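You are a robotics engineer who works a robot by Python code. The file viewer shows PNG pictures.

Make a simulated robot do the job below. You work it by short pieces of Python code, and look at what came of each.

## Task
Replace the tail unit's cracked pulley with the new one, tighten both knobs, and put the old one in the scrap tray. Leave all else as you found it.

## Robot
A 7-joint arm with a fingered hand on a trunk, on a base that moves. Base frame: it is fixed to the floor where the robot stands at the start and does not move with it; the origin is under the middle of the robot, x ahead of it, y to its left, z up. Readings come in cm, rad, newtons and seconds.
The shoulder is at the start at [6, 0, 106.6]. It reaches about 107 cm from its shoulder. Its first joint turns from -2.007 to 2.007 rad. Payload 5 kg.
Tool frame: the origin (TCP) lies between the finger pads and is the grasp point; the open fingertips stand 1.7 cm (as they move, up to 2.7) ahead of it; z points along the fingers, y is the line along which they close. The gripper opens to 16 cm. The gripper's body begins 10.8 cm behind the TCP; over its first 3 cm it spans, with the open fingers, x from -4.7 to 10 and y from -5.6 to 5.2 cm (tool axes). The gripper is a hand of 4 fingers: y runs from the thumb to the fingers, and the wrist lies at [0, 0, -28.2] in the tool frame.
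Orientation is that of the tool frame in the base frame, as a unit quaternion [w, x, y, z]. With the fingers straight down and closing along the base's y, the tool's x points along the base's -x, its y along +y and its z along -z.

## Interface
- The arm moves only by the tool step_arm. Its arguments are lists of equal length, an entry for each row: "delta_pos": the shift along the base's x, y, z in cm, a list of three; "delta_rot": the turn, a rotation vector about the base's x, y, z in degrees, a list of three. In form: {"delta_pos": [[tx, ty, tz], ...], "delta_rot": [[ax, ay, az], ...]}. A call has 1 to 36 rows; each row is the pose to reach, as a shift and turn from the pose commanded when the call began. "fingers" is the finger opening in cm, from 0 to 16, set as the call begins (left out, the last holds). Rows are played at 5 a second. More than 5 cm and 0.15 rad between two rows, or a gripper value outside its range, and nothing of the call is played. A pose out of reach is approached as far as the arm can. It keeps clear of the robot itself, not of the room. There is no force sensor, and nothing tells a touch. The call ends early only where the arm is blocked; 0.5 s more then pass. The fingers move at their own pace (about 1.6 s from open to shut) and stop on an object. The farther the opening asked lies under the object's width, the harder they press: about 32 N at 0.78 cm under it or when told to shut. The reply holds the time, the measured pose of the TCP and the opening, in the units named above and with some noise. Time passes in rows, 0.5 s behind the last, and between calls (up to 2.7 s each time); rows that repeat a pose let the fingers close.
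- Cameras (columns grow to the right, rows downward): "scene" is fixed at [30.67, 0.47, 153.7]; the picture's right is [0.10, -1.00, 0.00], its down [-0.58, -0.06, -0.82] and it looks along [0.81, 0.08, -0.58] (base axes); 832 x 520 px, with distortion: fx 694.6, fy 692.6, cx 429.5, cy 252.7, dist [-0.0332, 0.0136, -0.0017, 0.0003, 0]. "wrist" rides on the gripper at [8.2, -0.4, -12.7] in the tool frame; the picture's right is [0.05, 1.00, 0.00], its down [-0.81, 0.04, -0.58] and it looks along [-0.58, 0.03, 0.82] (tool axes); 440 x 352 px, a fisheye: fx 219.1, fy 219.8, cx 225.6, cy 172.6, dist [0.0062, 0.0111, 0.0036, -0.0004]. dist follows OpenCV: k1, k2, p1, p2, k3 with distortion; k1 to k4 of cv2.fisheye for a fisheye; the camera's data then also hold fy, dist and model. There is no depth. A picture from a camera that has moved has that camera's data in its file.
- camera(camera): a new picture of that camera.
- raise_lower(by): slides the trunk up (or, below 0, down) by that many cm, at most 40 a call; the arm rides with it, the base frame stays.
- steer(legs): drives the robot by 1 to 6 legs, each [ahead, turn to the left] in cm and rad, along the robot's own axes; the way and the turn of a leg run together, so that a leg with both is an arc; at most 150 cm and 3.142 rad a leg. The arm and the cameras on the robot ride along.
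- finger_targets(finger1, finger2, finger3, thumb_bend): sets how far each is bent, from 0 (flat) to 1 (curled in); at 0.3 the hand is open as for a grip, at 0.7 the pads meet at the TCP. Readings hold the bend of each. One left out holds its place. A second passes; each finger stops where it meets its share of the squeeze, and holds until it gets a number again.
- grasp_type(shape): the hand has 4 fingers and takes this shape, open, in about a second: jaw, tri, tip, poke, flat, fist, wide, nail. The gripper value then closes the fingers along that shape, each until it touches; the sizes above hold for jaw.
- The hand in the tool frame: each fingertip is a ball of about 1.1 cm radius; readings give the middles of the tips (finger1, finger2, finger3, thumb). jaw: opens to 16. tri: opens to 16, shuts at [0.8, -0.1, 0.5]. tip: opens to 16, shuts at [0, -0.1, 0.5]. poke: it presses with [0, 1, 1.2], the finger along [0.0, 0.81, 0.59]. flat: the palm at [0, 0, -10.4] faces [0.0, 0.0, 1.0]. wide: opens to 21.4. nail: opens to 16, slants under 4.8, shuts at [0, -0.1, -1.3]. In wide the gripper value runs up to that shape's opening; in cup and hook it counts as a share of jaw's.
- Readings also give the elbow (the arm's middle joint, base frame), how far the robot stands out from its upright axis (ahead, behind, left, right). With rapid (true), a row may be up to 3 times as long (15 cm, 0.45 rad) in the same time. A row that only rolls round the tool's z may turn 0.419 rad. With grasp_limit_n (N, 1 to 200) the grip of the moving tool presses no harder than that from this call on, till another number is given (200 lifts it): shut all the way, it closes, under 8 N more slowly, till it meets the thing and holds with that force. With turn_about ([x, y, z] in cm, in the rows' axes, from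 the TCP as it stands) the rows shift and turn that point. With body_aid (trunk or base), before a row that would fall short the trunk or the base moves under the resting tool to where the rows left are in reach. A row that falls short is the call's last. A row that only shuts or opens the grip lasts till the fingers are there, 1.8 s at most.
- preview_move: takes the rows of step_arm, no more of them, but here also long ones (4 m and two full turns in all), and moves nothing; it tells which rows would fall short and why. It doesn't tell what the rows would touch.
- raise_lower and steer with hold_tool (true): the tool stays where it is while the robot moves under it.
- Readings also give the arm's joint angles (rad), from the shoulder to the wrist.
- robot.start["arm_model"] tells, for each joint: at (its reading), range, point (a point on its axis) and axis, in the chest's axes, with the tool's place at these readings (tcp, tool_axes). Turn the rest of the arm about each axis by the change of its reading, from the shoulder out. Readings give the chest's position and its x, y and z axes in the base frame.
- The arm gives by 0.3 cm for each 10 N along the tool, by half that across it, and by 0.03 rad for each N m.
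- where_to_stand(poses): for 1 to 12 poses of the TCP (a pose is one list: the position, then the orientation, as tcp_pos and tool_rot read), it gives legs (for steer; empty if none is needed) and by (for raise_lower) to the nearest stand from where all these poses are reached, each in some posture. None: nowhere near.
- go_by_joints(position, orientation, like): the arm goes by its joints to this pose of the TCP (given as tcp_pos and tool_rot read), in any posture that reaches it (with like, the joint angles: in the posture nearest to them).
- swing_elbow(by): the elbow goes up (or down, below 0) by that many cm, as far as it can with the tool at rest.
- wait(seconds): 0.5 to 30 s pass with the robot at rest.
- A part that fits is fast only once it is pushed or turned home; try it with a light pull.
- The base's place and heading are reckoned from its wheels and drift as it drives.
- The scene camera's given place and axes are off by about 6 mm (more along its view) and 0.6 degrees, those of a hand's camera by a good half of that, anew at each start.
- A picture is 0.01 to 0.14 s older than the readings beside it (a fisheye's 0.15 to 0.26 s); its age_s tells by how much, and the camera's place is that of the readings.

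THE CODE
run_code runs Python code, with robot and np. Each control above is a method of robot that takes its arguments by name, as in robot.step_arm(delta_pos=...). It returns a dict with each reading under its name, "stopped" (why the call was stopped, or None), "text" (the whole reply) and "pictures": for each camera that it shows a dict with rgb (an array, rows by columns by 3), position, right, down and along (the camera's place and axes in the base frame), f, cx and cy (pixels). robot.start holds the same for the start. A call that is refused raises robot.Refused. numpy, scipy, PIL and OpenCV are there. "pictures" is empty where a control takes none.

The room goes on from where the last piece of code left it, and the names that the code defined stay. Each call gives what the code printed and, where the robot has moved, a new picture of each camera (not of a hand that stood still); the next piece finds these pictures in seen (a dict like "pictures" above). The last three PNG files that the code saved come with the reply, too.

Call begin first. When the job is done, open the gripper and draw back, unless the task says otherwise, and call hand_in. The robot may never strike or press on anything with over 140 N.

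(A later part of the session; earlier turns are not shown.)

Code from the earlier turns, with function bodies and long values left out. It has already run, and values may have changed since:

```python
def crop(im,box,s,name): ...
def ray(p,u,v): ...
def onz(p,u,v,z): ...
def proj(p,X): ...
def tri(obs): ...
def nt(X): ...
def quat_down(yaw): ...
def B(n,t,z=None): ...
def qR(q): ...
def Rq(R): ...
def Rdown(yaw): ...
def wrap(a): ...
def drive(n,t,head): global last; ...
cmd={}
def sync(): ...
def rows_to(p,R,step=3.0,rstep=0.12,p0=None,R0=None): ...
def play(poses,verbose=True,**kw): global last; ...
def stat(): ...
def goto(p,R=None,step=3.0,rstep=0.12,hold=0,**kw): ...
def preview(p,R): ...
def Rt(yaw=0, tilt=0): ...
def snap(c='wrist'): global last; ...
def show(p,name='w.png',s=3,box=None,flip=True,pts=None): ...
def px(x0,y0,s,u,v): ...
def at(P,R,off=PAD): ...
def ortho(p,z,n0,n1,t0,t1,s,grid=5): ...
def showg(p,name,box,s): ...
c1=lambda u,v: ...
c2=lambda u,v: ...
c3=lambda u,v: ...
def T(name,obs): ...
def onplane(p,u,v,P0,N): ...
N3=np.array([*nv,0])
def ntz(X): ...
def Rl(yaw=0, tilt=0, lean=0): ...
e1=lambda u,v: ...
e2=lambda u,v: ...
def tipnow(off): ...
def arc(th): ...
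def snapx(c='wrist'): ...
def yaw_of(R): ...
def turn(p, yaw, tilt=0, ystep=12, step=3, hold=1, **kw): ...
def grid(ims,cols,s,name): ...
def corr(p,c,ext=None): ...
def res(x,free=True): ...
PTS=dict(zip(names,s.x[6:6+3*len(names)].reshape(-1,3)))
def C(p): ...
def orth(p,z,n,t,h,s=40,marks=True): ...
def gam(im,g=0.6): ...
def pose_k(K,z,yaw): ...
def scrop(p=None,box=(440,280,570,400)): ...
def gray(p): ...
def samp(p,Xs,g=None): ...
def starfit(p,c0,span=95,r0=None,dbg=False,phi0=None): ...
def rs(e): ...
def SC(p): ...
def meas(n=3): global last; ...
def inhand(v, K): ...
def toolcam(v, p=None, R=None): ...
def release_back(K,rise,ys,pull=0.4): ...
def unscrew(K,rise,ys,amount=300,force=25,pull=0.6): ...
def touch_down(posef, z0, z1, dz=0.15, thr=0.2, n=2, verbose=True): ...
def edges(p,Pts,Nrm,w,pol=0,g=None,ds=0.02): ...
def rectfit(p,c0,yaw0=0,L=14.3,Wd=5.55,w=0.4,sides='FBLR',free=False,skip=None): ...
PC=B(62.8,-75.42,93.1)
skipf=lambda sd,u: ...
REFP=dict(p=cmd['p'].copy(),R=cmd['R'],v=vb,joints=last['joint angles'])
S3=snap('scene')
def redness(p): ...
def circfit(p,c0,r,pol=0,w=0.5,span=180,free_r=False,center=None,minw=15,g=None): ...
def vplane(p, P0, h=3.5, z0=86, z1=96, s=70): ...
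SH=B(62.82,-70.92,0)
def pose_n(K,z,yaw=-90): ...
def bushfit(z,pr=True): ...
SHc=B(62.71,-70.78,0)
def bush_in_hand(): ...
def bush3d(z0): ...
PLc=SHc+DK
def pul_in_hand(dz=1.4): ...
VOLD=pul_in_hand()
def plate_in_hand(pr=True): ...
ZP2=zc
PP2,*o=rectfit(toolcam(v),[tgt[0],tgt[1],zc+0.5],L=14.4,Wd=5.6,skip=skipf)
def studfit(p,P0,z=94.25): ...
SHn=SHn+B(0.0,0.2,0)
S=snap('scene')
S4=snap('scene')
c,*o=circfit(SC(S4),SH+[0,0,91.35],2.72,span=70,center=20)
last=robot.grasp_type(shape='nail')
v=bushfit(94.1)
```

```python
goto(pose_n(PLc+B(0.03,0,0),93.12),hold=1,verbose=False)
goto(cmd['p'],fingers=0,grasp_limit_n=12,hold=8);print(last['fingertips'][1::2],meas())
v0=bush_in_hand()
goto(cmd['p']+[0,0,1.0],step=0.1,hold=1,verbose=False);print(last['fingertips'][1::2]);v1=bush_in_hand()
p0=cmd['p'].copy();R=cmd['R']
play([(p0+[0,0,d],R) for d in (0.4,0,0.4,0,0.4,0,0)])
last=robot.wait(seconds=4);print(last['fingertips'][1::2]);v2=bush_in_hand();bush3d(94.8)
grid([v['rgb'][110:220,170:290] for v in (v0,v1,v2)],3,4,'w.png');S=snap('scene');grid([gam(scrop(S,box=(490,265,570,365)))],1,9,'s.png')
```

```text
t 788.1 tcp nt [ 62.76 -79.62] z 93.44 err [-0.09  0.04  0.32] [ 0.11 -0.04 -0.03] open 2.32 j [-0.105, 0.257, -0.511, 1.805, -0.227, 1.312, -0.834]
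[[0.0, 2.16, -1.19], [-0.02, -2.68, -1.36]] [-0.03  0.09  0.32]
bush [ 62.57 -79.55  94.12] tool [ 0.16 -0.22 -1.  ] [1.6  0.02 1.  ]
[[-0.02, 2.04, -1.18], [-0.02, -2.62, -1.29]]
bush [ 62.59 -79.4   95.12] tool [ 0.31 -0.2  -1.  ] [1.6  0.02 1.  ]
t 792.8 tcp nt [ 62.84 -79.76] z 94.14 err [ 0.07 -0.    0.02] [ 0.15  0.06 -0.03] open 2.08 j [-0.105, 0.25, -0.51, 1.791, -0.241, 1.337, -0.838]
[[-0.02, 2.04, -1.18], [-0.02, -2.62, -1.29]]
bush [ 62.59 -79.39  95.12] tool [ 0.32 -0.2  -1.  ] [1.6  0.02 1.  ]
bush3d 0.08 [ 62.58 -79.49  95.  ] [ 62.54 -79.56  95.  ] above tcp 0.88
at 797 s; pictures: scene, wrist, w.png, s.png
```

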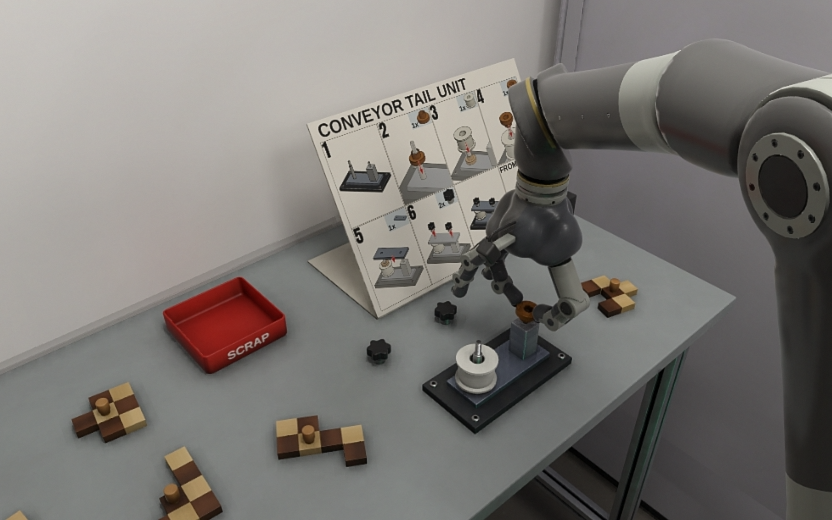

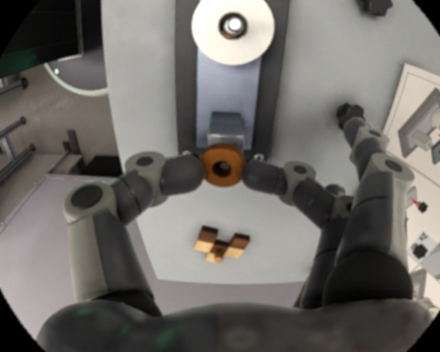

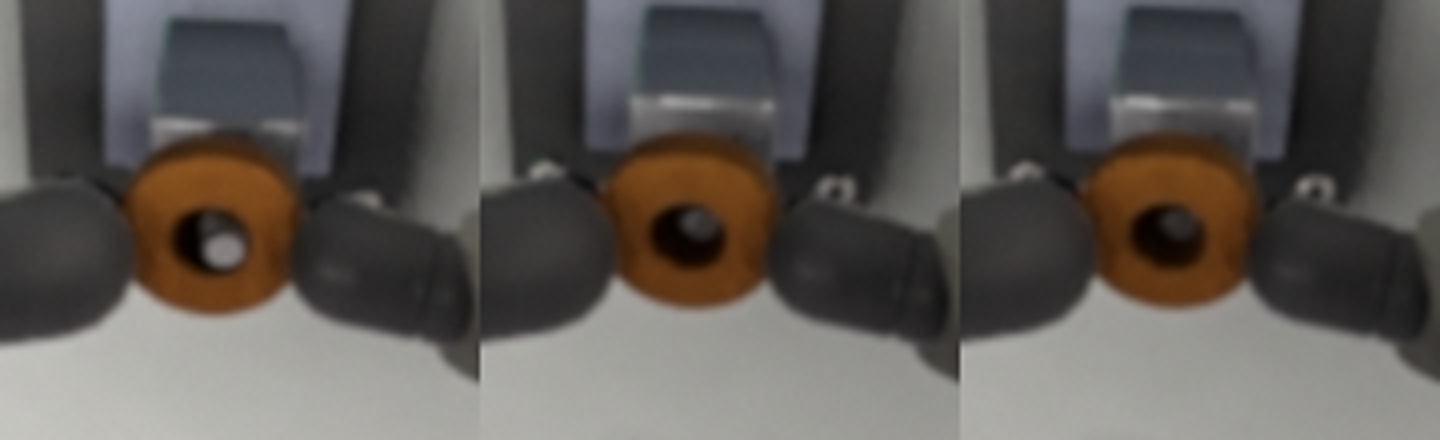

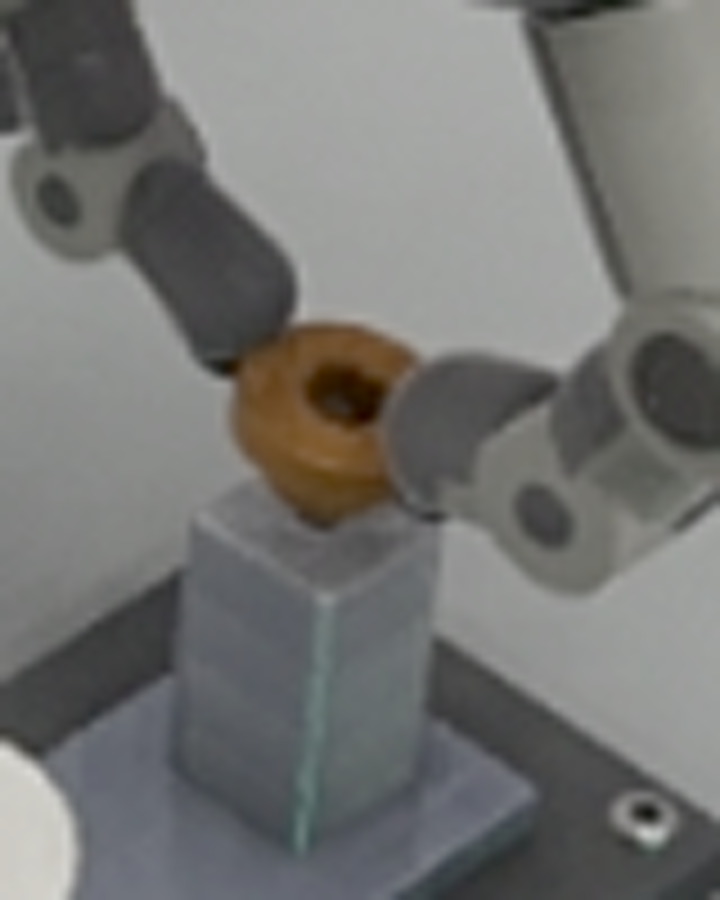

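```python
goto(pose_n(PLc,96.1),step=0.3,verbose=False)
SHb=SHc+B(0.08,0.0,0)
goto(pose_n(SHb,96.1),step=0.7,hold=1,verbose=False)
goto(pose_n(SHb,95.6),step=0.25,hold=1,verbose=False);print(meas())
v=bush_in_hand();bush3d(96.4)
S=snap('scene')
def cyl_pts(c,ax,r,h0,h1):
    a=np.cross(ax,N3);a/=np.linalg.norm(a);b=np.cross(ax,a);an=np.radians(np.arange(0,360,15))
    ring=np.cos(an)[:,None]*a+np.sin(an)[:,None]*b
    return np.vstack([c+ax*h0+r*ring,c+ax*h1+r*ring])
show(v,'w.png',8,(185,115,265,195));show(dict(S,rgb=gam(S['rgb'])),'s.png',14,(455,315,505,375))
```

```text
[-0.04 -0.14  0.06]
bush [ 62.7  -70.54  96.6 ] tool [ 0.24 -0.19 -1.  ] [1.6  0.03 1.  ]
bush3d 0.08 [ 62.66 -70.69  96.4 ] [ 62.66 -70.77  96.4 ] above tcp 0.80
at 803 s; pictures: scene, wrist, w.png, s.png
```

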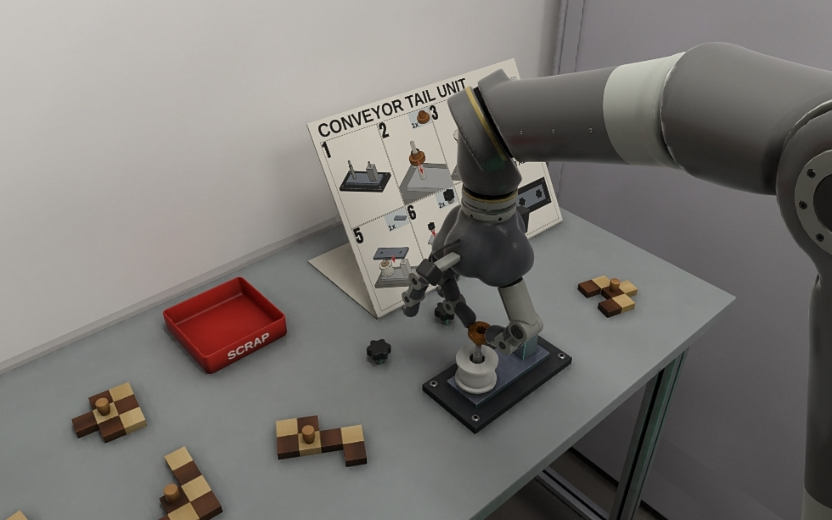

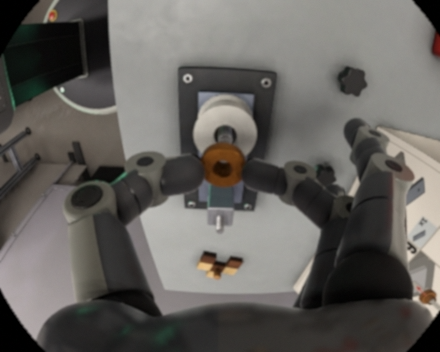

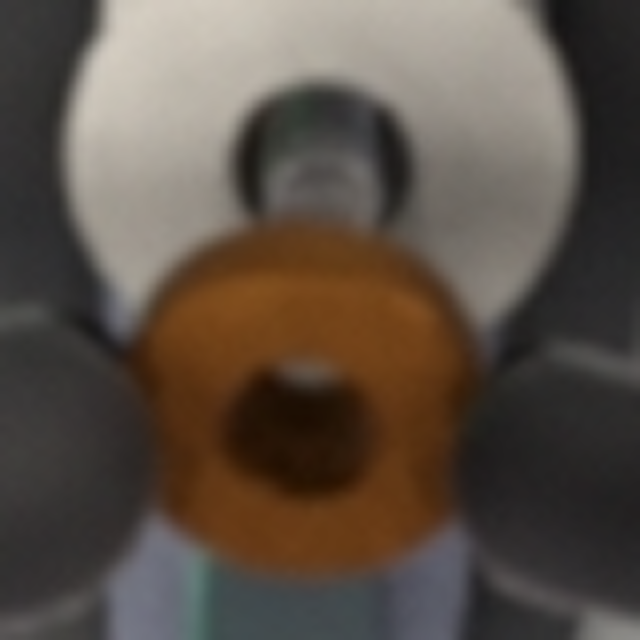

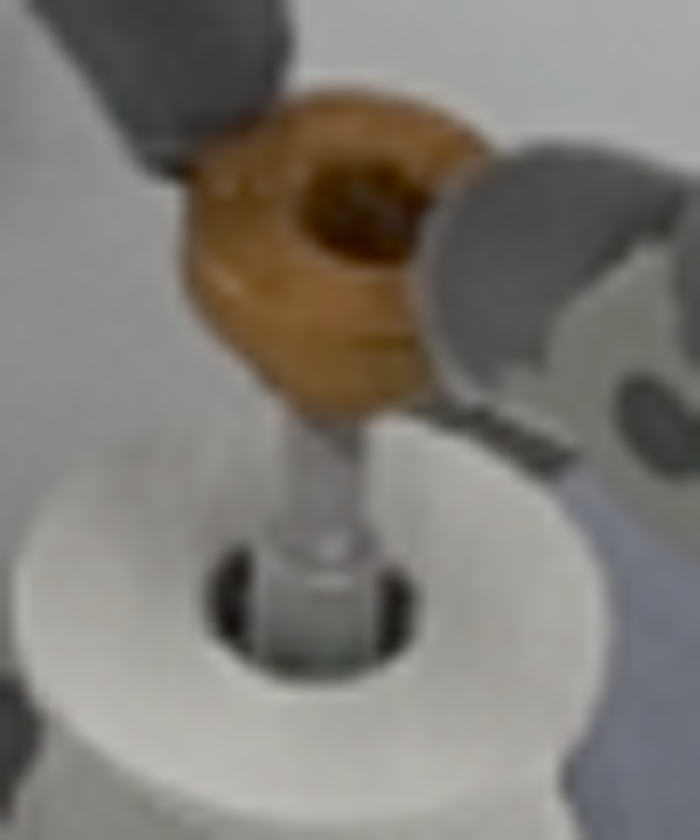

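```python
SHb=SHb+B(0.06,0.12,0)
goto(pose_n(SHb,95.6),hold=1,verbose=False);print(meas())
zc=touch_down(lambda z:pose_n(SHb,z),95.5,93.7,dz=0.3,thr=0.25)
v=bush_in_hand();S=snap('scene');print(meas())
show(v,'w.png',8,(185,115,265,205));show(dict(S,rgb=gam(S['rgb'])),'s.png',14,(455,325,505,385))
```

```text
[-0.05 -0.16  0.17]
no contact 0.04666666666668107 [ 0.04 -0.06 -0.06] [(95.2, np.float64(0.05)), (94.9, np.float64(-0.01)), (94.6, np.float64(0.06)), (94.3, np.float64(0.1)), (94.0, np.float64(-0.14)), (93.7, np.float64(-0.1))]
bush [ 62.74 -70.37  94.7 ] tool [ 0.29 -0.21 -1.  ] [1.6  0.04 1.  ]
[ 0.05 -0.06 -0.05]
at 814 s; pictures: scene, wrist, w.png, s.png
```

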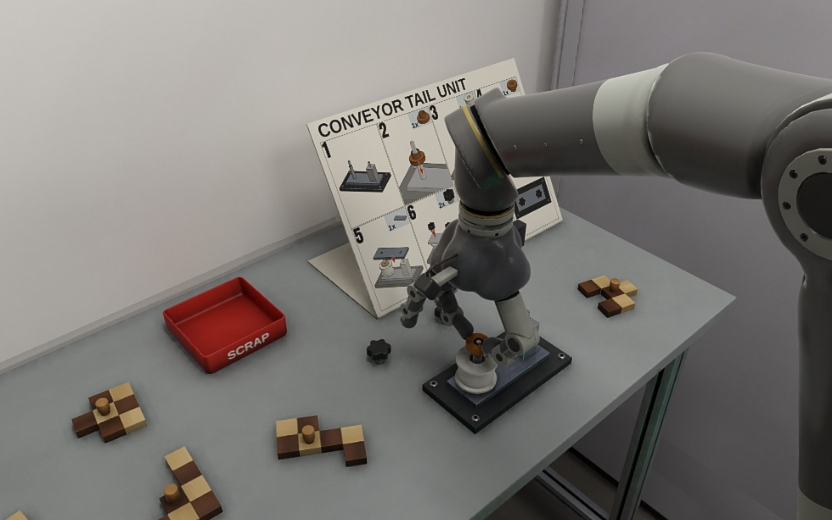

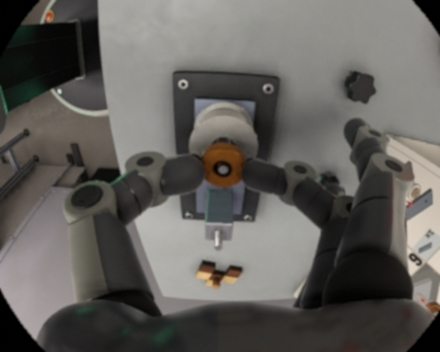

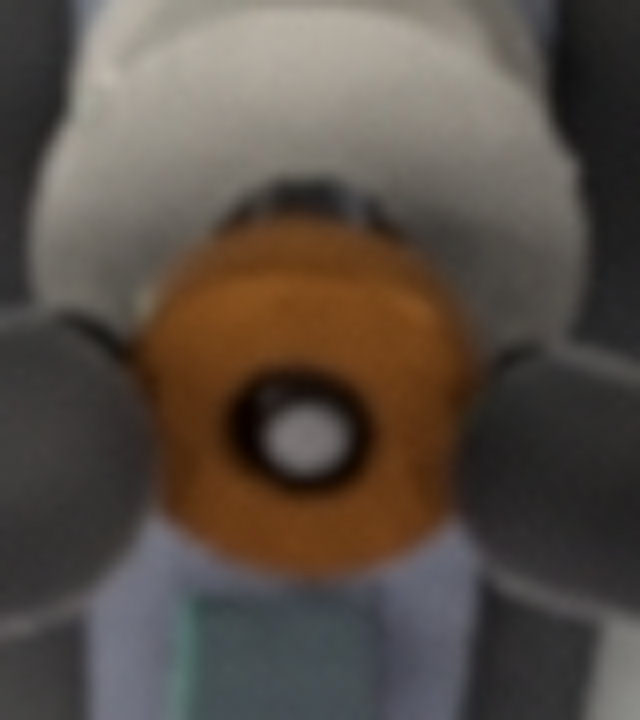

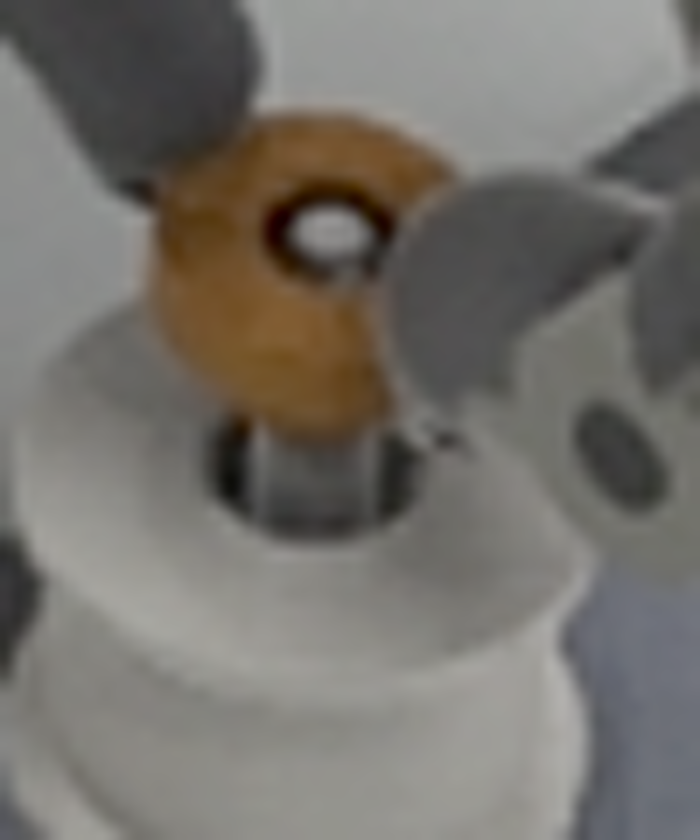

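```python
SHb=SHb+B(0.04,-0.03,0)
zc=touch_down(lambda z:pose_n(SHb,z),93.6,91.15,dz=0.15,thr=0.25)
v=bush_in_hand();S=snap('scene');print(meas(),last['fingertips'][1::2])
show(v,'w.png',8,(185,115,265,205));show(dict(S,rgb=gam(S['rgb'])),'s.png',14,(455,325,505,385))
```

```text
contact: cmd 91.50 stop 91.81 e0 -0.05 [-0.1  -0.05  0.26] [(93.45, np.float64(0.1)), (93.3, np.float64(0.2)), (93.15, np.float64(0.15)), (93.0, np.float64(0.13)), (92.85, np.float64(0.18)), (92.7, np.float64(0.2)), (92.55, np.float64(0.12)), (92.4, np.float64(0.11)), (92.25, np.float64(0.22)), (92.1, np.float64(0.16)), (91.95, np.float64(0.14)), (91.8, np.float64(0.12)), (91.65, np.float64(0.1)), (91.5, np.float64(0.31))]
bush [ 62.73 -70.3   92.5 ] tool [ 0.39 -0.26 -1.  ] [1.6  0.04 1.  ]
[-0.1  -0.05  0.26] [[-0.04, 2.03, -1.1], [-0.01, -2.65, -1.43]]
at 832 s; pictures: scene, wrist, w.png, s.png
```

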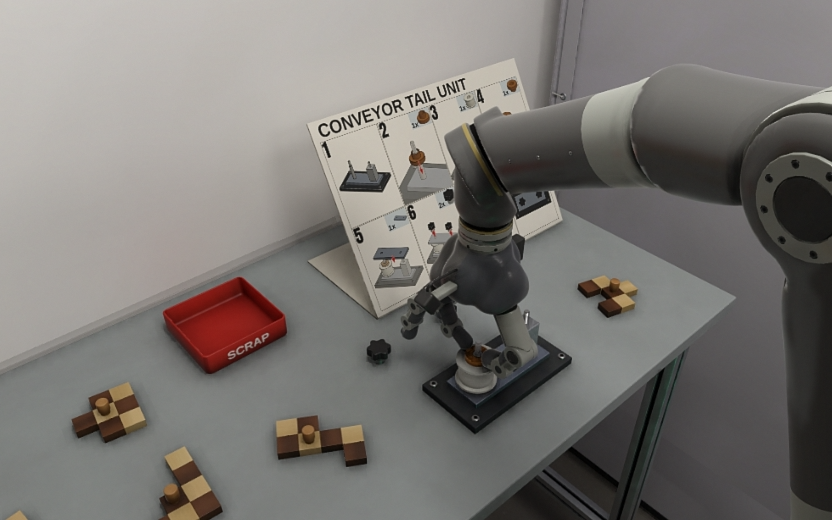

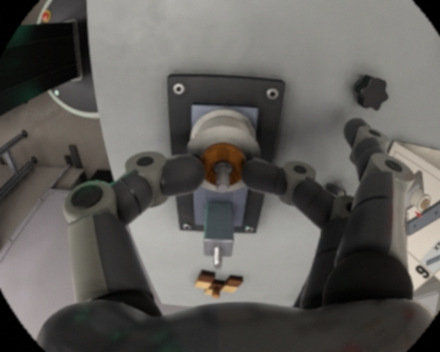

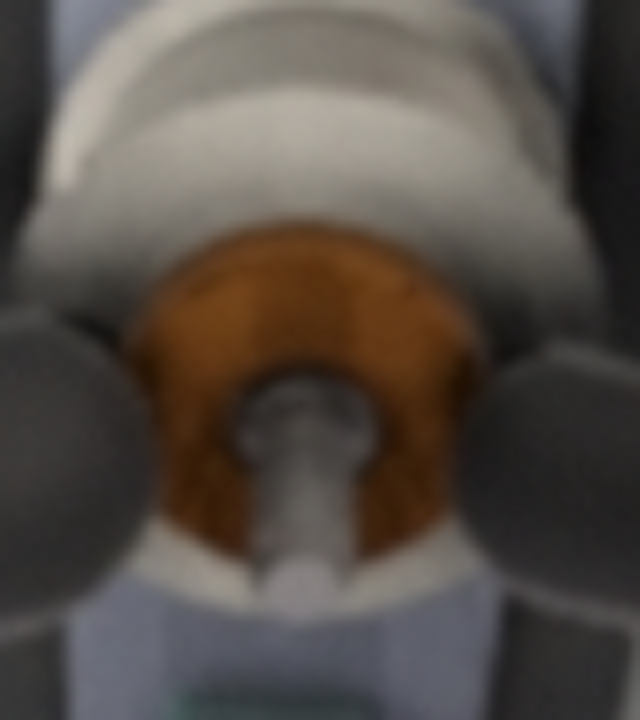

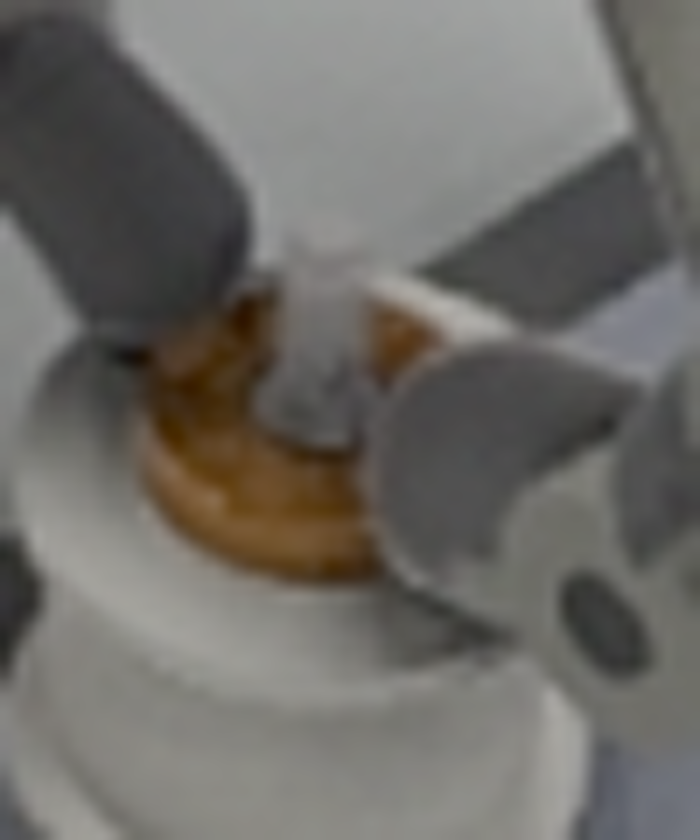

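```python
goto(pose_n(SHb,91.6),hold=1,verbose=False)
goto(cmd['p'],fingers=4.3,hold=8)
goto(pose_n(SHb,93),step=0.5,hold=1,verbose=False);v=bushfit(92.2)
goto(pose_n(SHb,98),step=1,verbose=False)
goto(B(64,-84,104),step=2)
last=robot.grasp_type(shape='jaw')
S5=snap('scene')
for S in (S3,S5):
    print('bush',ntz(circfit(SC(S),SH+[0,0,92.2],1.6,pol=-1,span=85,g=redness(S),w=0.4)[0]),'pulley',ntz(circfit(SC(S),SH+[0,0,91.35],2.72,span=100,w=0.4)[0]))
grid([gam(scrop(S,box=(450,330,505,400))) for S in (S3,S5)],2,12,'s.png')
```

```text
t 835.4 tcp nt [ 62.9  -70.73] z 91.75 err [-0.03 -0.1   0.15] [ 0.15  0.06 -0.03] open 4.16 j [-0.272, 0.218, -0.48, 1.894, -0.227, 1.241, -0.611]
bush [ 62.81 -70.6   92.2 ] tool [ 0.09 -0.18  0.8 ] [1.6  0.   0.94]
t 840.0 tcp nt [ 64.09 -84.03] z 104.01 err [0.08 0.04 0.01] [ 0.15  0.06 -0.03] open 4.16 j [-0.042, 0.272, -0.555, 1.511, -0.36, 1.677, -1.042]
bush [ 62.81 -70.82  92.2 ] pulley [ 62.91 -70.94  91.35]
bush [ 62.76 -70.73  92.2 ] pulley [ 62.92 -70.91  91.35]
at 841 s; pictures: scene, wrist, s.png
```

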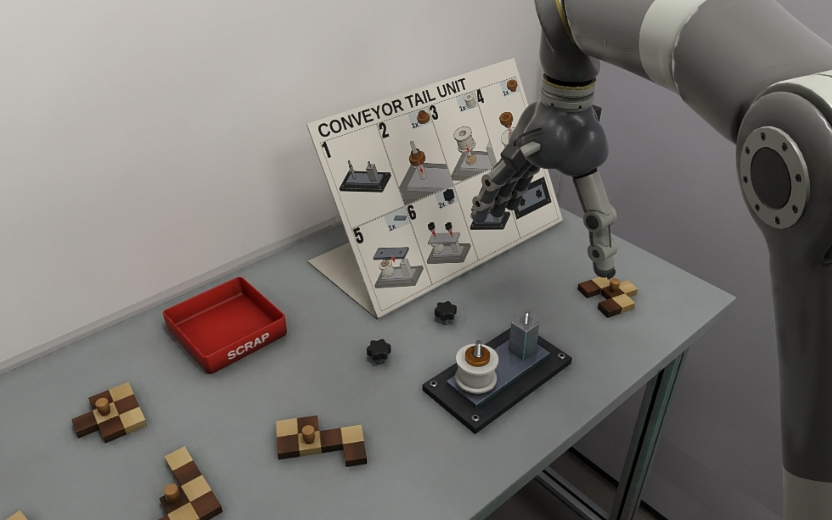

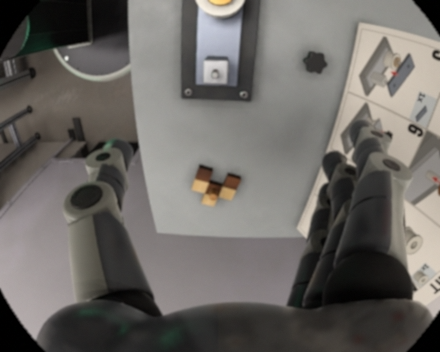

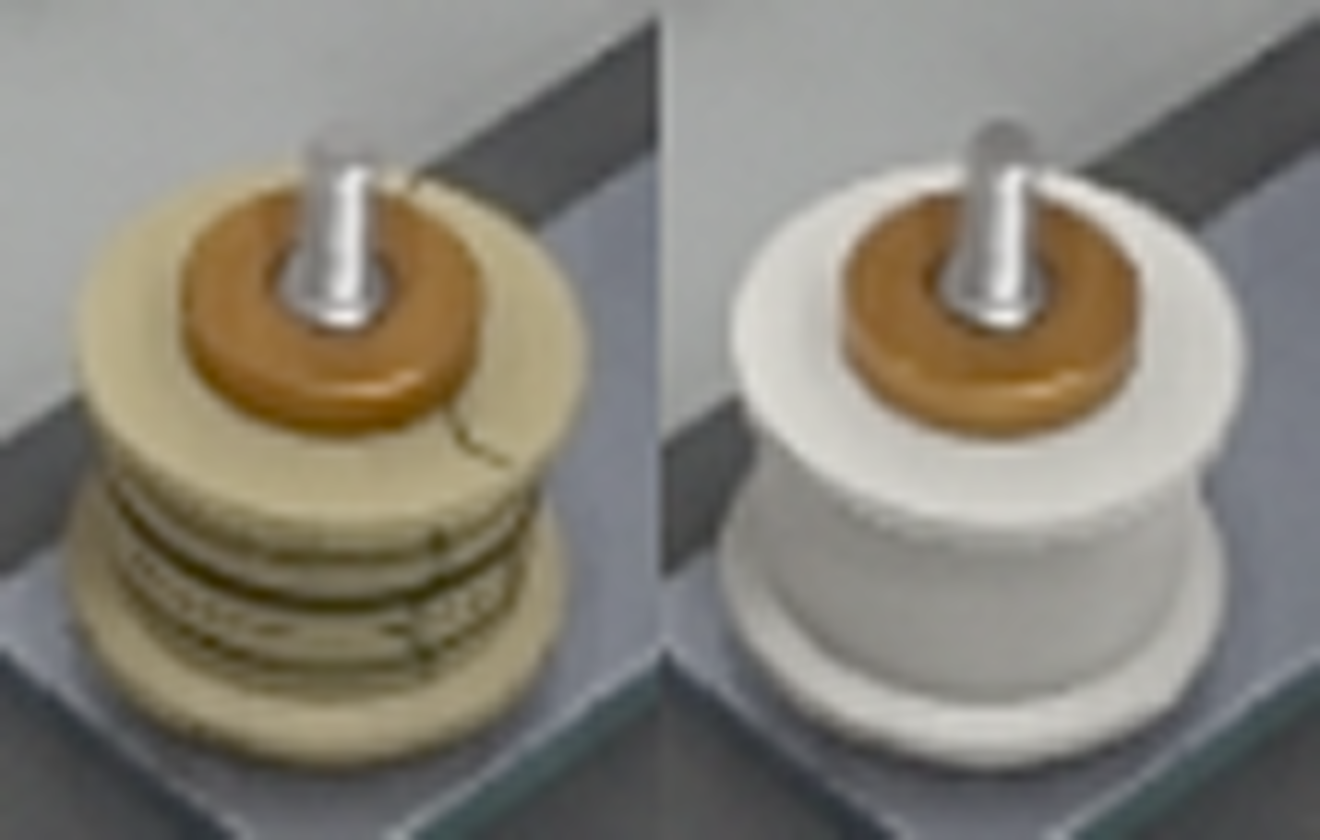

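```python
yP=-90.4
turn(pose_k(B(60,-50,0),100,yP)[0],yP,step=3,fingers=7.8,hold=0,verbose=False)
turn(pose_k(PP2,93,yP)[0],yP,step=2.5,hold=2)
v=snapx();c,*o=rectfit(toolcam(v),PP2,L=14.4,Wd=5.6,skip=skipf);print(ntz(c),np.round(o,2))
goto(pose_k(c+B(0.03,-0.08,0),ZP2+0.02,yP)[0],step=0.8,hold=1)
goto(cmd['p'],fingers=4.9,grasp_limit_n=25,hold=7);print(last['fingertips'])
v=plate_in_hand()
goto(cmd['p']+[0,0,1.5],step=0.3,hold=1);v=plate_in_hand()
goto(cmd['p']+[0,0,6.8],step=1.2,verbose=False)
goto(REFP['p']+[0,0,4.5],step=1.5,hold=1);VP=plate_in_hand();print(meas())
c,*o=rectfit(toolcam(REFP['v']),PC,L=14.4,Wd=5.6,skip=skipf);print('ref',REFP['R'].inv().apply(c-REFP['p']),o[0]-(-90.33+90))
grid([REFP['v']['rgb'][20:260,150:310],VP['rgb'][20:260,150:310]],2,4,'w.png')
```

```text
t 846.1 tcp nt [ 58.04 -30.12] z 93.70 err [ 0.11 -0.14  0.15] [-0.17  0.19 -0.14] open 7.84 j [-0.78, 0.319, -0.129, 1.674, -0.335, 1.361, 0.25]
[ 57.92 -30.01  89.45] [-0.56 14.4   5.6   0.01]
t 847.7 tcp nt [ 57.96 -30.26] z 89.63 err [ 0.1  -0.15  0.11] [-0.02  0.26 -0.14] open 7.84 j [-0.773, 0.353, -0.122, 1.735, -0.29, 1.243, 0.284]
t 850.1 tcp nt [ 58.   -30.24] z 89.65 err [ 0.11 -0.1   0.14] [ 0.09  0.21 -0.14] open 5.17 j [-0.773, 0.353, -0.122, 1.735, -0.29, 1.243, 0.284]
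[[2.93, 3.6, 0.62], [-0.08, 3.55, 0.67], [-3.04, 3.6, 0.57], [-0.05, -3.95, 0.34]]
plate [ 57.89 -29.95  89.47] tool [ 0.13 -0.12  0.05] dyaw -0.00 0.01
t 851.6 tcp nt [ 58.06 -30.2 ] z 91.08 err [ 0.12 -0.04  0.06] [-0.02  0.26 -0.14] open 5.17 j [-0.773, 0.339, -0.122, 1.714, -0.307, 1.286, 0.272]
plate [ 57.9  -29.95  90.97] tool [ 0.13 -0.1   0.05] dyaw 0.05 0.011
t 859.8 tcp nt [ 62.77 -75.5 ] z 97.70 err [-0.   -0.11  0.05] [ 0.02  0.36 -0.14] open 5.16 j [-0.197, 0.192, -0.511, 1.765, -0.309, 1.438, -0.759]
plate [ 62.76 -75.26  97.6 ] tool [ 0.16 -0.09  0.05] dyaw -0.07 0.03
[-0.08 -0.04  0.05]
ref [ 0.07 -0.12  0.05] -0.19641156346823452
at 861 s; pictures: scene, wrist, w.png
```

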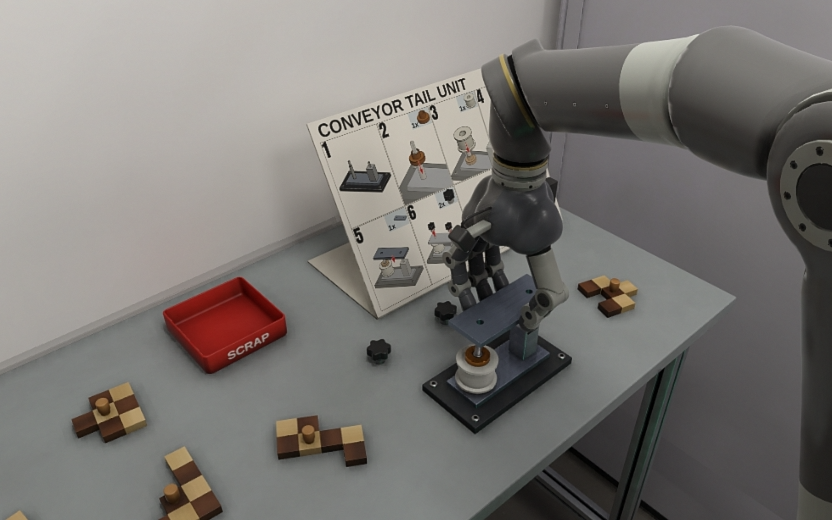

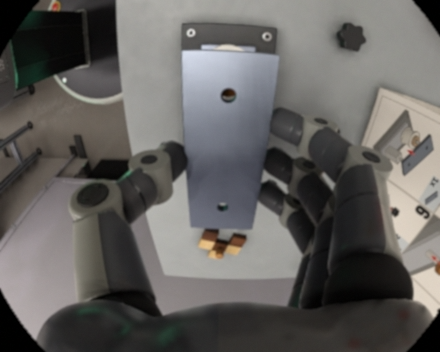

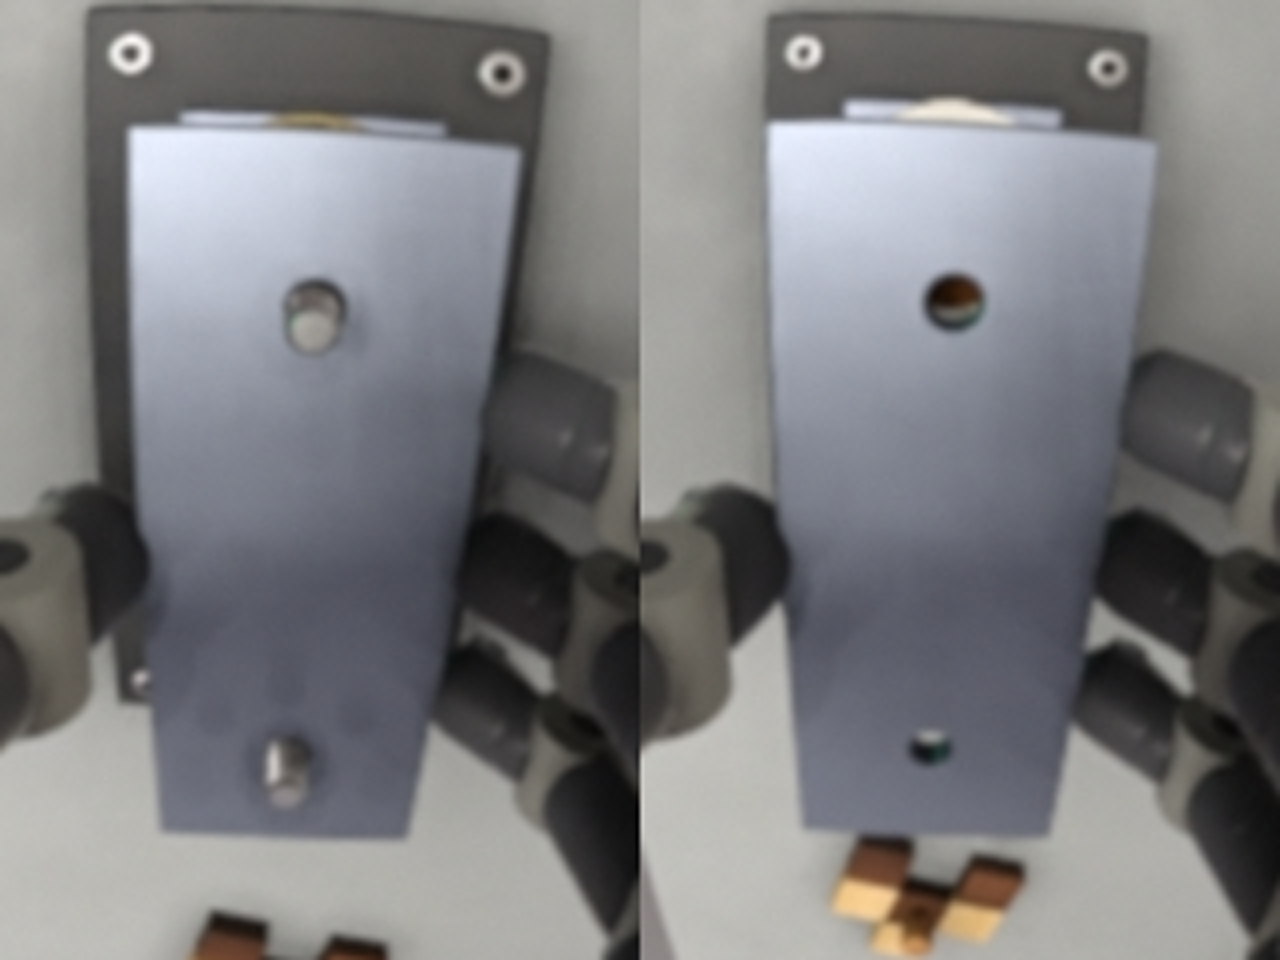

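```python
yP=-90.48;PT=REFP['p']+B(-0.01,-0.03,0);RP=Rt(yP,0);cmd['yaw']=yP
goto(PT+[0,0,2.3],RP,step=0.3,hold=2);print(meas())
def screwpos(v,k,z=None):
    q=toolcam(v);P0=PTS[k].copy()
    c,*o=circfit(q,P0,0.47,pol=-1,w=0.35,span=180,minw=30);return c
def rel(v):
    c,*o=rectfit(toolcam(v),v['cp']+[0,0,-0.05],yaw0=-0.4,L=14.4,Wd=5.6,skip=skipf)
    a,b=screwpos(v,'SFL'),screwpos(v,'SBL');m=(a+b)/2;d=ntz(b-a)
    print('plate-screws',ntz(c-m)[:2],'yaw rel %.2f'%(o[0]-np.degrees(np.arctan2(d[1],d[0]))),'screw dist %.2f'%np.hypot(*d[:2]))
rel(REFP['v'])
for i in range(2):
    v=snapx();rel(v)
S=snap('scene')
grid([REFP['v']['rgb'][70:240,190:270],v['rgb'][70:240,190:270]],2,6,'w.png');grid([gam(scrop(S,box=(430,270,570,400)))],1,7,'s.png')
```

```text
t 862.8 tcp nt [ 62.96 -75.44] z 95.51 err [0.08 0.1  0.06] [-0.02  0.26 -0.06] open 5.16 j [-0.194, 0.209, -0.506, 1.803, -0.276, 1.374, -0.74]
[0.14 0.01 0.08]
plate-screws [-0.04 -8.39] yaw rel -0.18 screw dist 7.84
plate-screws [-0.09 -8.36] yaw rel -0.11 screw dist 7.83
plate-screws [-0.09 -8.35] yaw rel -0.06 screw dist 7.83
at 864 s; pictures: scene, wrist, w.png, s.png
```

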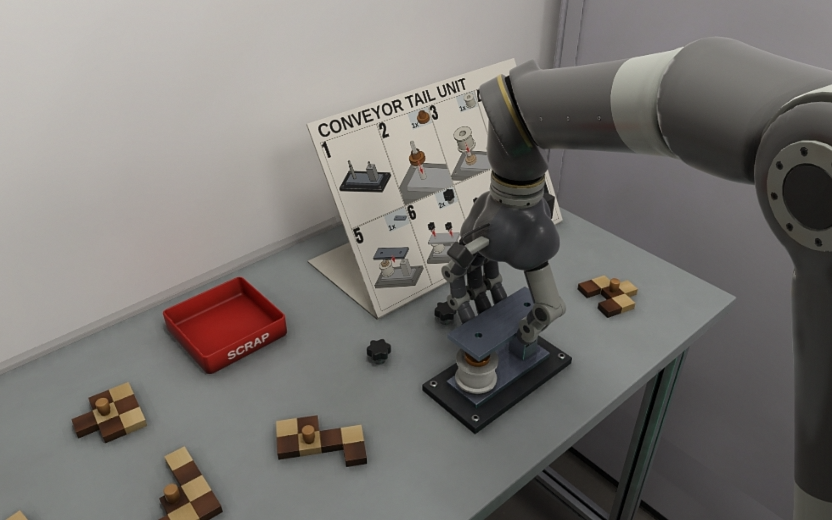

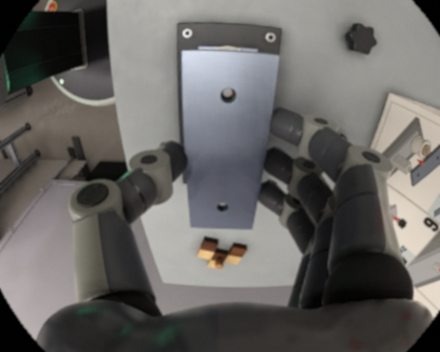

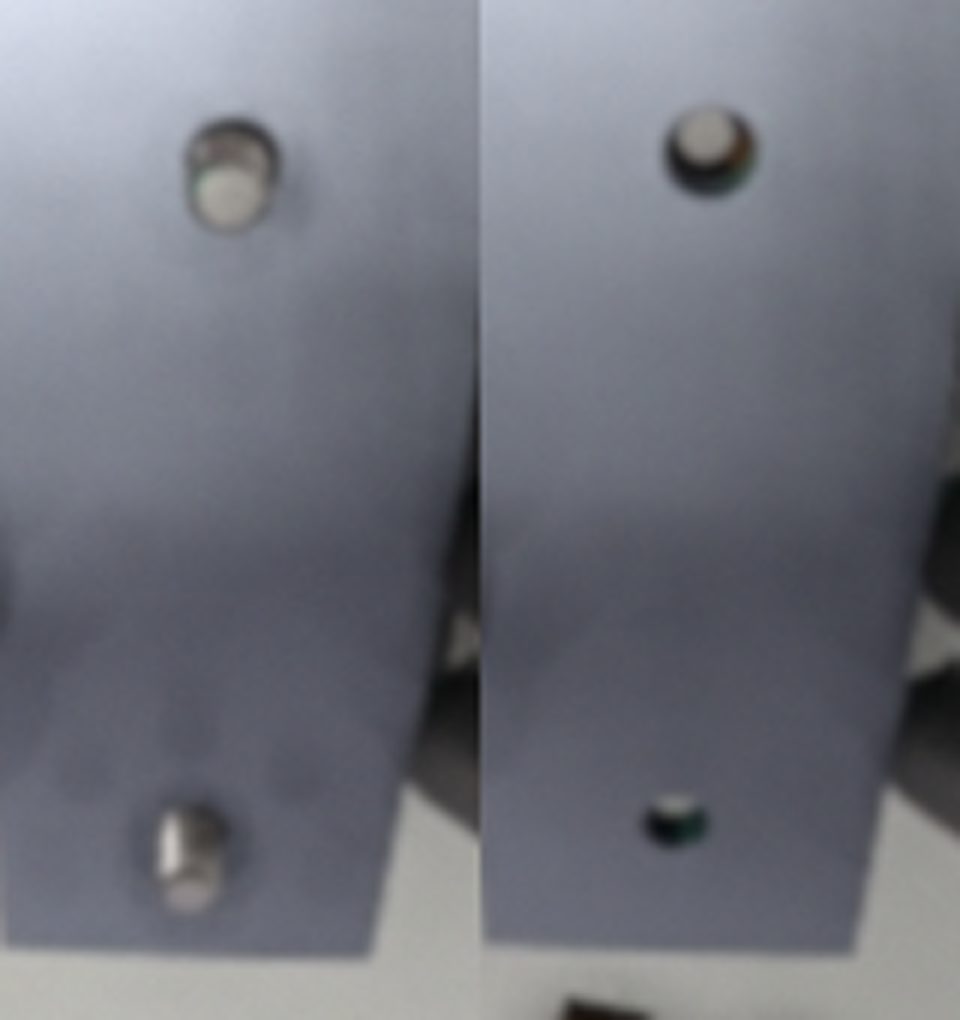

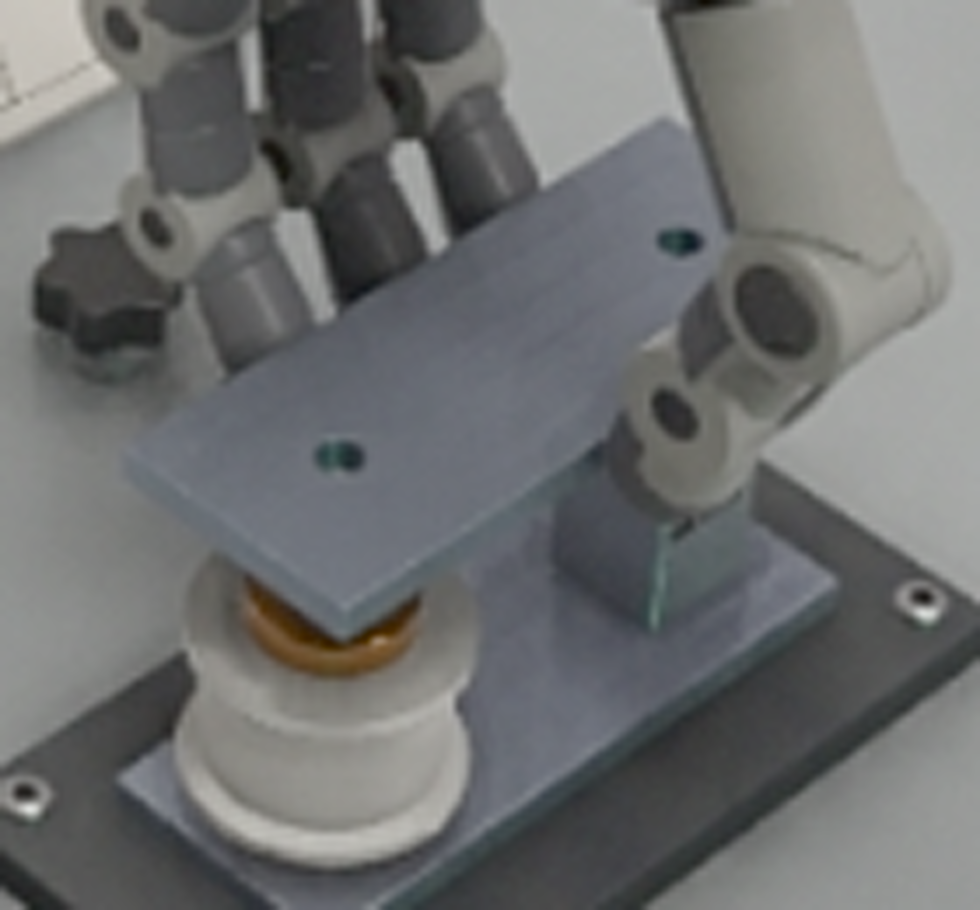

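```python
PT=PT+B(-0.03,-0.07,0)
zc=touch_down(lambda z:np.array([PT[0],PT[1],z]),95.35,92.7,dz=0.15,thr=0.27)
v=plate_in_hand();rel(v);S=snap('scene')
grid([REFP['v']['rgb'][70:240,190:270],v['rgb'][70:240,190:270]],2,6,'w.png');grid([gam(scrop(S,box=(430,270,570,400)))],1,7,'s.png')
```

```text
contact: cmd 92.80 stop 93.21 e0 0.05 [-0.01 -0.05  0.46] [(95.2, np.float64(-0.06)), (95.05, np.float64(0.06)), (94.9, np.float64(0.09)), (94.75, np.float64(0.08)), (94.6, np.float64(0.12)), (94.45, np.float64(0.03)), (94.3, np.float64(0.12)), (94.15, np.float64(0.03)), (94.0, np.float64(0.08)), (93.85, np.float64(0.16)), (93.7, np.float64(0.16)), (93.55, np.float64(0.05)), (93.4, np.float64(0.02)), (93.25, np.float64(0.0)), (93.1, np.float64(0.1)), (92.95, np.float64(0.23)), (92.8, np.float64(0.41))]
plate [ 62.66 -75.43  92.75] tool [ 0.09 -0.15  0.05] dyaw 0.19 0.01
plate-screws [-0.12 -8.54] yaw rel -0.14 screw dist 7.75
at 884 s; pictures: scene, wrist, w.png, s.png
```

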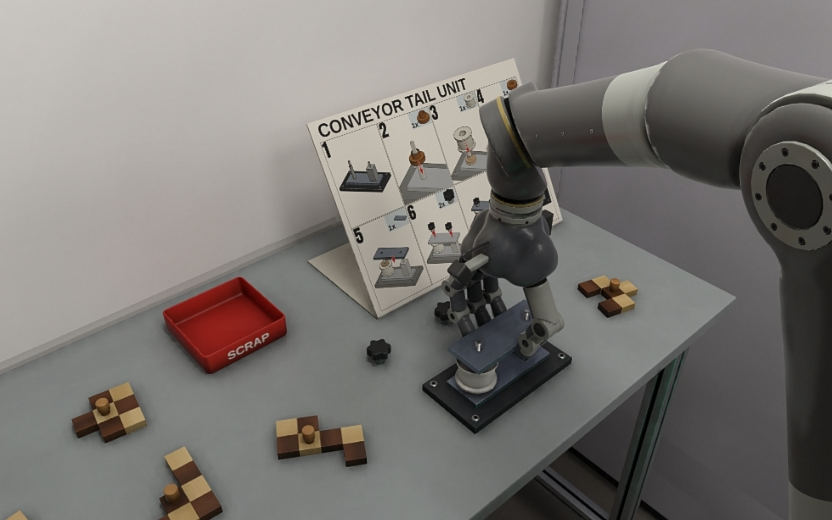

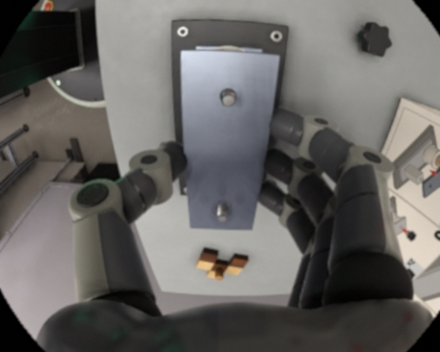

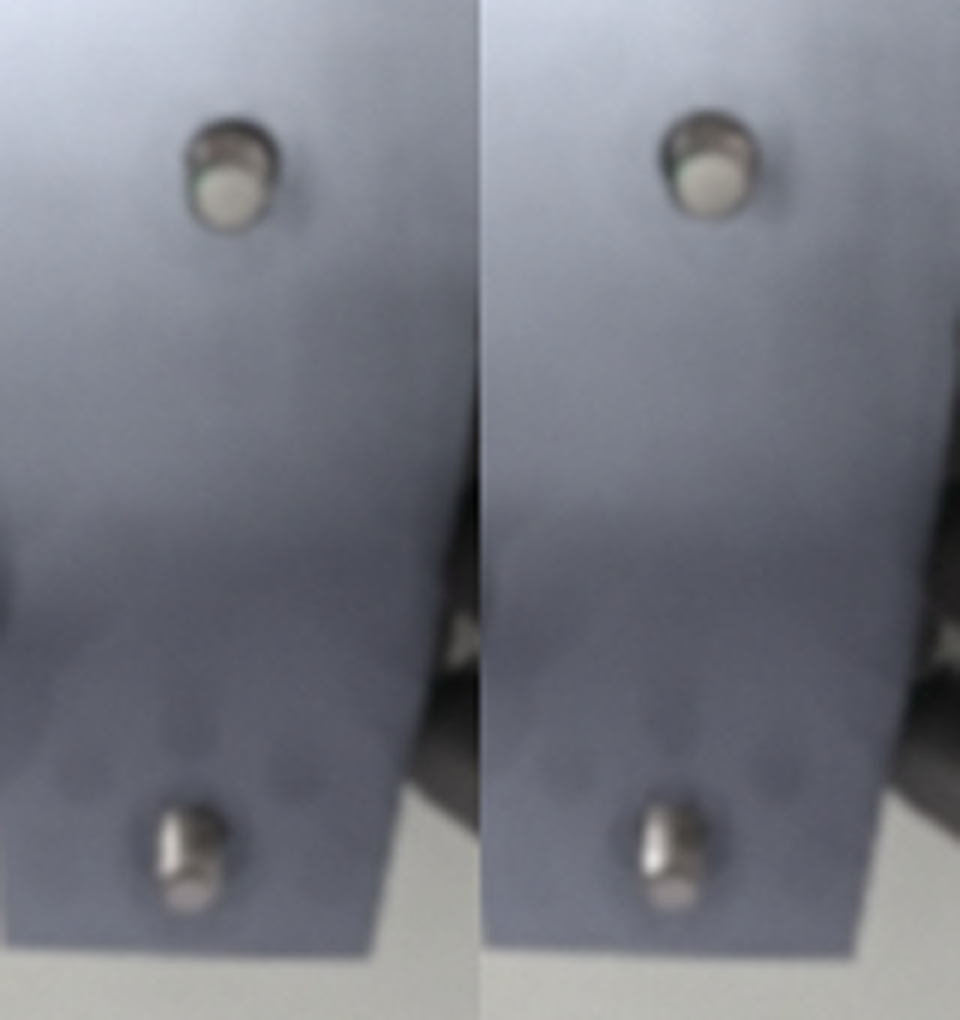

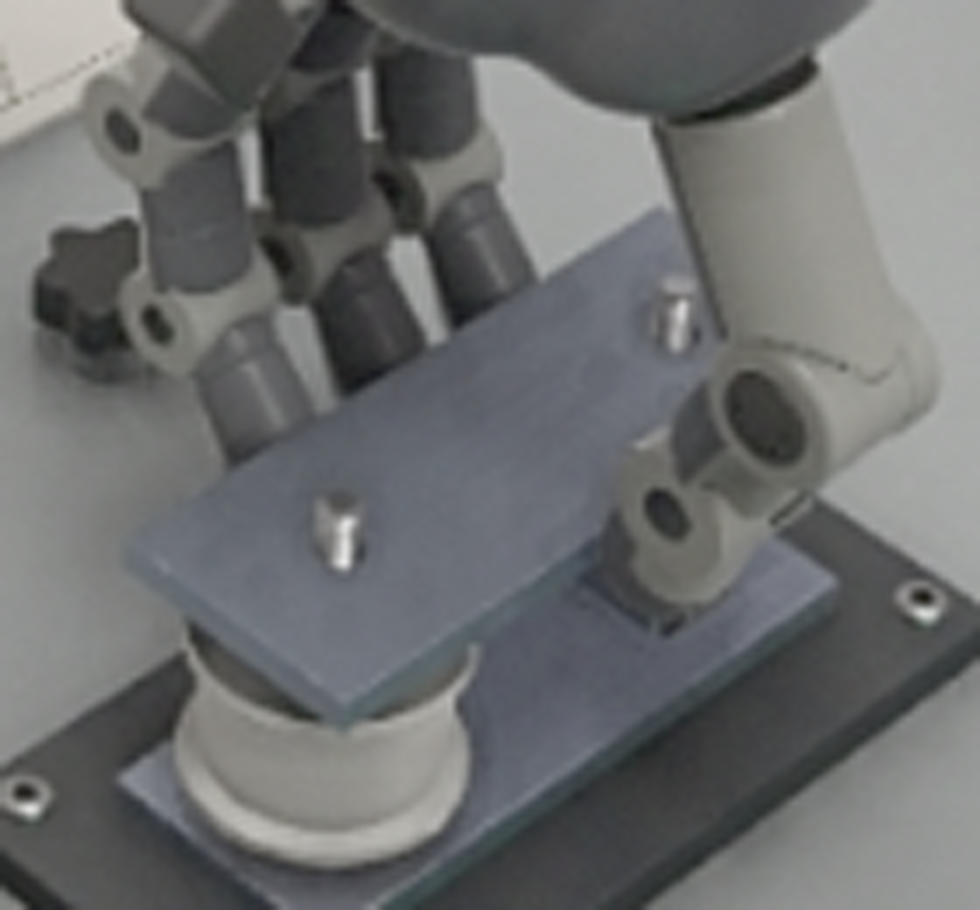

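```python
goto(np.array([PT[0],PT[1],93.1]),hold=1,verbose=False)
goto(cmd['p'],fingers=8,hold=4)
goto(cmd['p']+[0,0,6],step=1,hold=1)
goto(B(66,-66,101),step=2,fingers=4.6,verbose=False)
KT1=B(76.3,-65.4,87.6)
turn(pose_k(KT1,99,0)[0],0,ystep=8,hold=0,verbose=False)
S6=snap('scene');c,*o=rectfit(SC(S6),PC,L=14.4,Wd=5.6);print('plate scene',ntz(c),np.round(o,2))
turn(pose_k(KT1,90,0)[0],0,step=1.5,hold=2)
v=snapx();c,*o=starfit(toolcam(v),KT1,r0=1.45,span=80);print(ntz(c),np.round(o,2))
KT1=c;lobe=o[0];yg=(lobe+30)%60-30;print(yg)
turn(pose_k(KT1,86.95,yg)[0],yg,step=0.8,hold=1)
v=snapx();c,*o=starfit(toolcam(v),KT1,r0=1.45,span=60);print(ntz(c),np.round(o,2),cmd['R'].inv().apply(c-cmd['p']))
show(v,'w.png',6,(160,100,300,220))
```

```text
t 887.3 tcp nt [ 62.87 -75.5 ] z 93.26 err [0.03 0.06 0.16] [-0.02  0.26 -0.06] open 7.91 j [-0.183, 0.232, -0.501, 1.838, -0.239, 1.304, -0.73]
t 889.1 tcp nt [ 62.89 -75.59] z 99.36 err [0.11 0.02 0.26] [-0.02  0.26 -0.06] open 7.9 j [-0.187, 0.178, -0.499, 1.74, -0.337, 1.484, -0.768]
plate scene [ 62.8  -75.44  93.1 ] [-0.34 14.4   5.6   0.01]
t 895.4 tcp nt [ 76.35 -65.34] z 90.68 err [0.03 0.05 0.13] [-0.21 -0.09  0.02] open 4.49 j [-0.08, 0.524, -0.154, 1.447, -0.318, 1.395, -2.063]
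[ 76.06 -65.32  87.6 ] [58.67  1.43  0.2   0.02]
-1.3328710257377736
t 896.6 tcp nt [ 76.13 -65.38] z 87.61 err [ 0.13 -0.02  0.11] [-0.3   0.12  0.12] open 4.49 j [-0.08, 0.545, -0.15, 1.497, -0.284, 1.309, -2.012]
[ 75.99 -65.3   87.6 ] [59.04  1.43  0.22  0.03] [ 0.06 -0.03 -0.1 ]
at 897 s; pictures: scene, wrist, w.png
```

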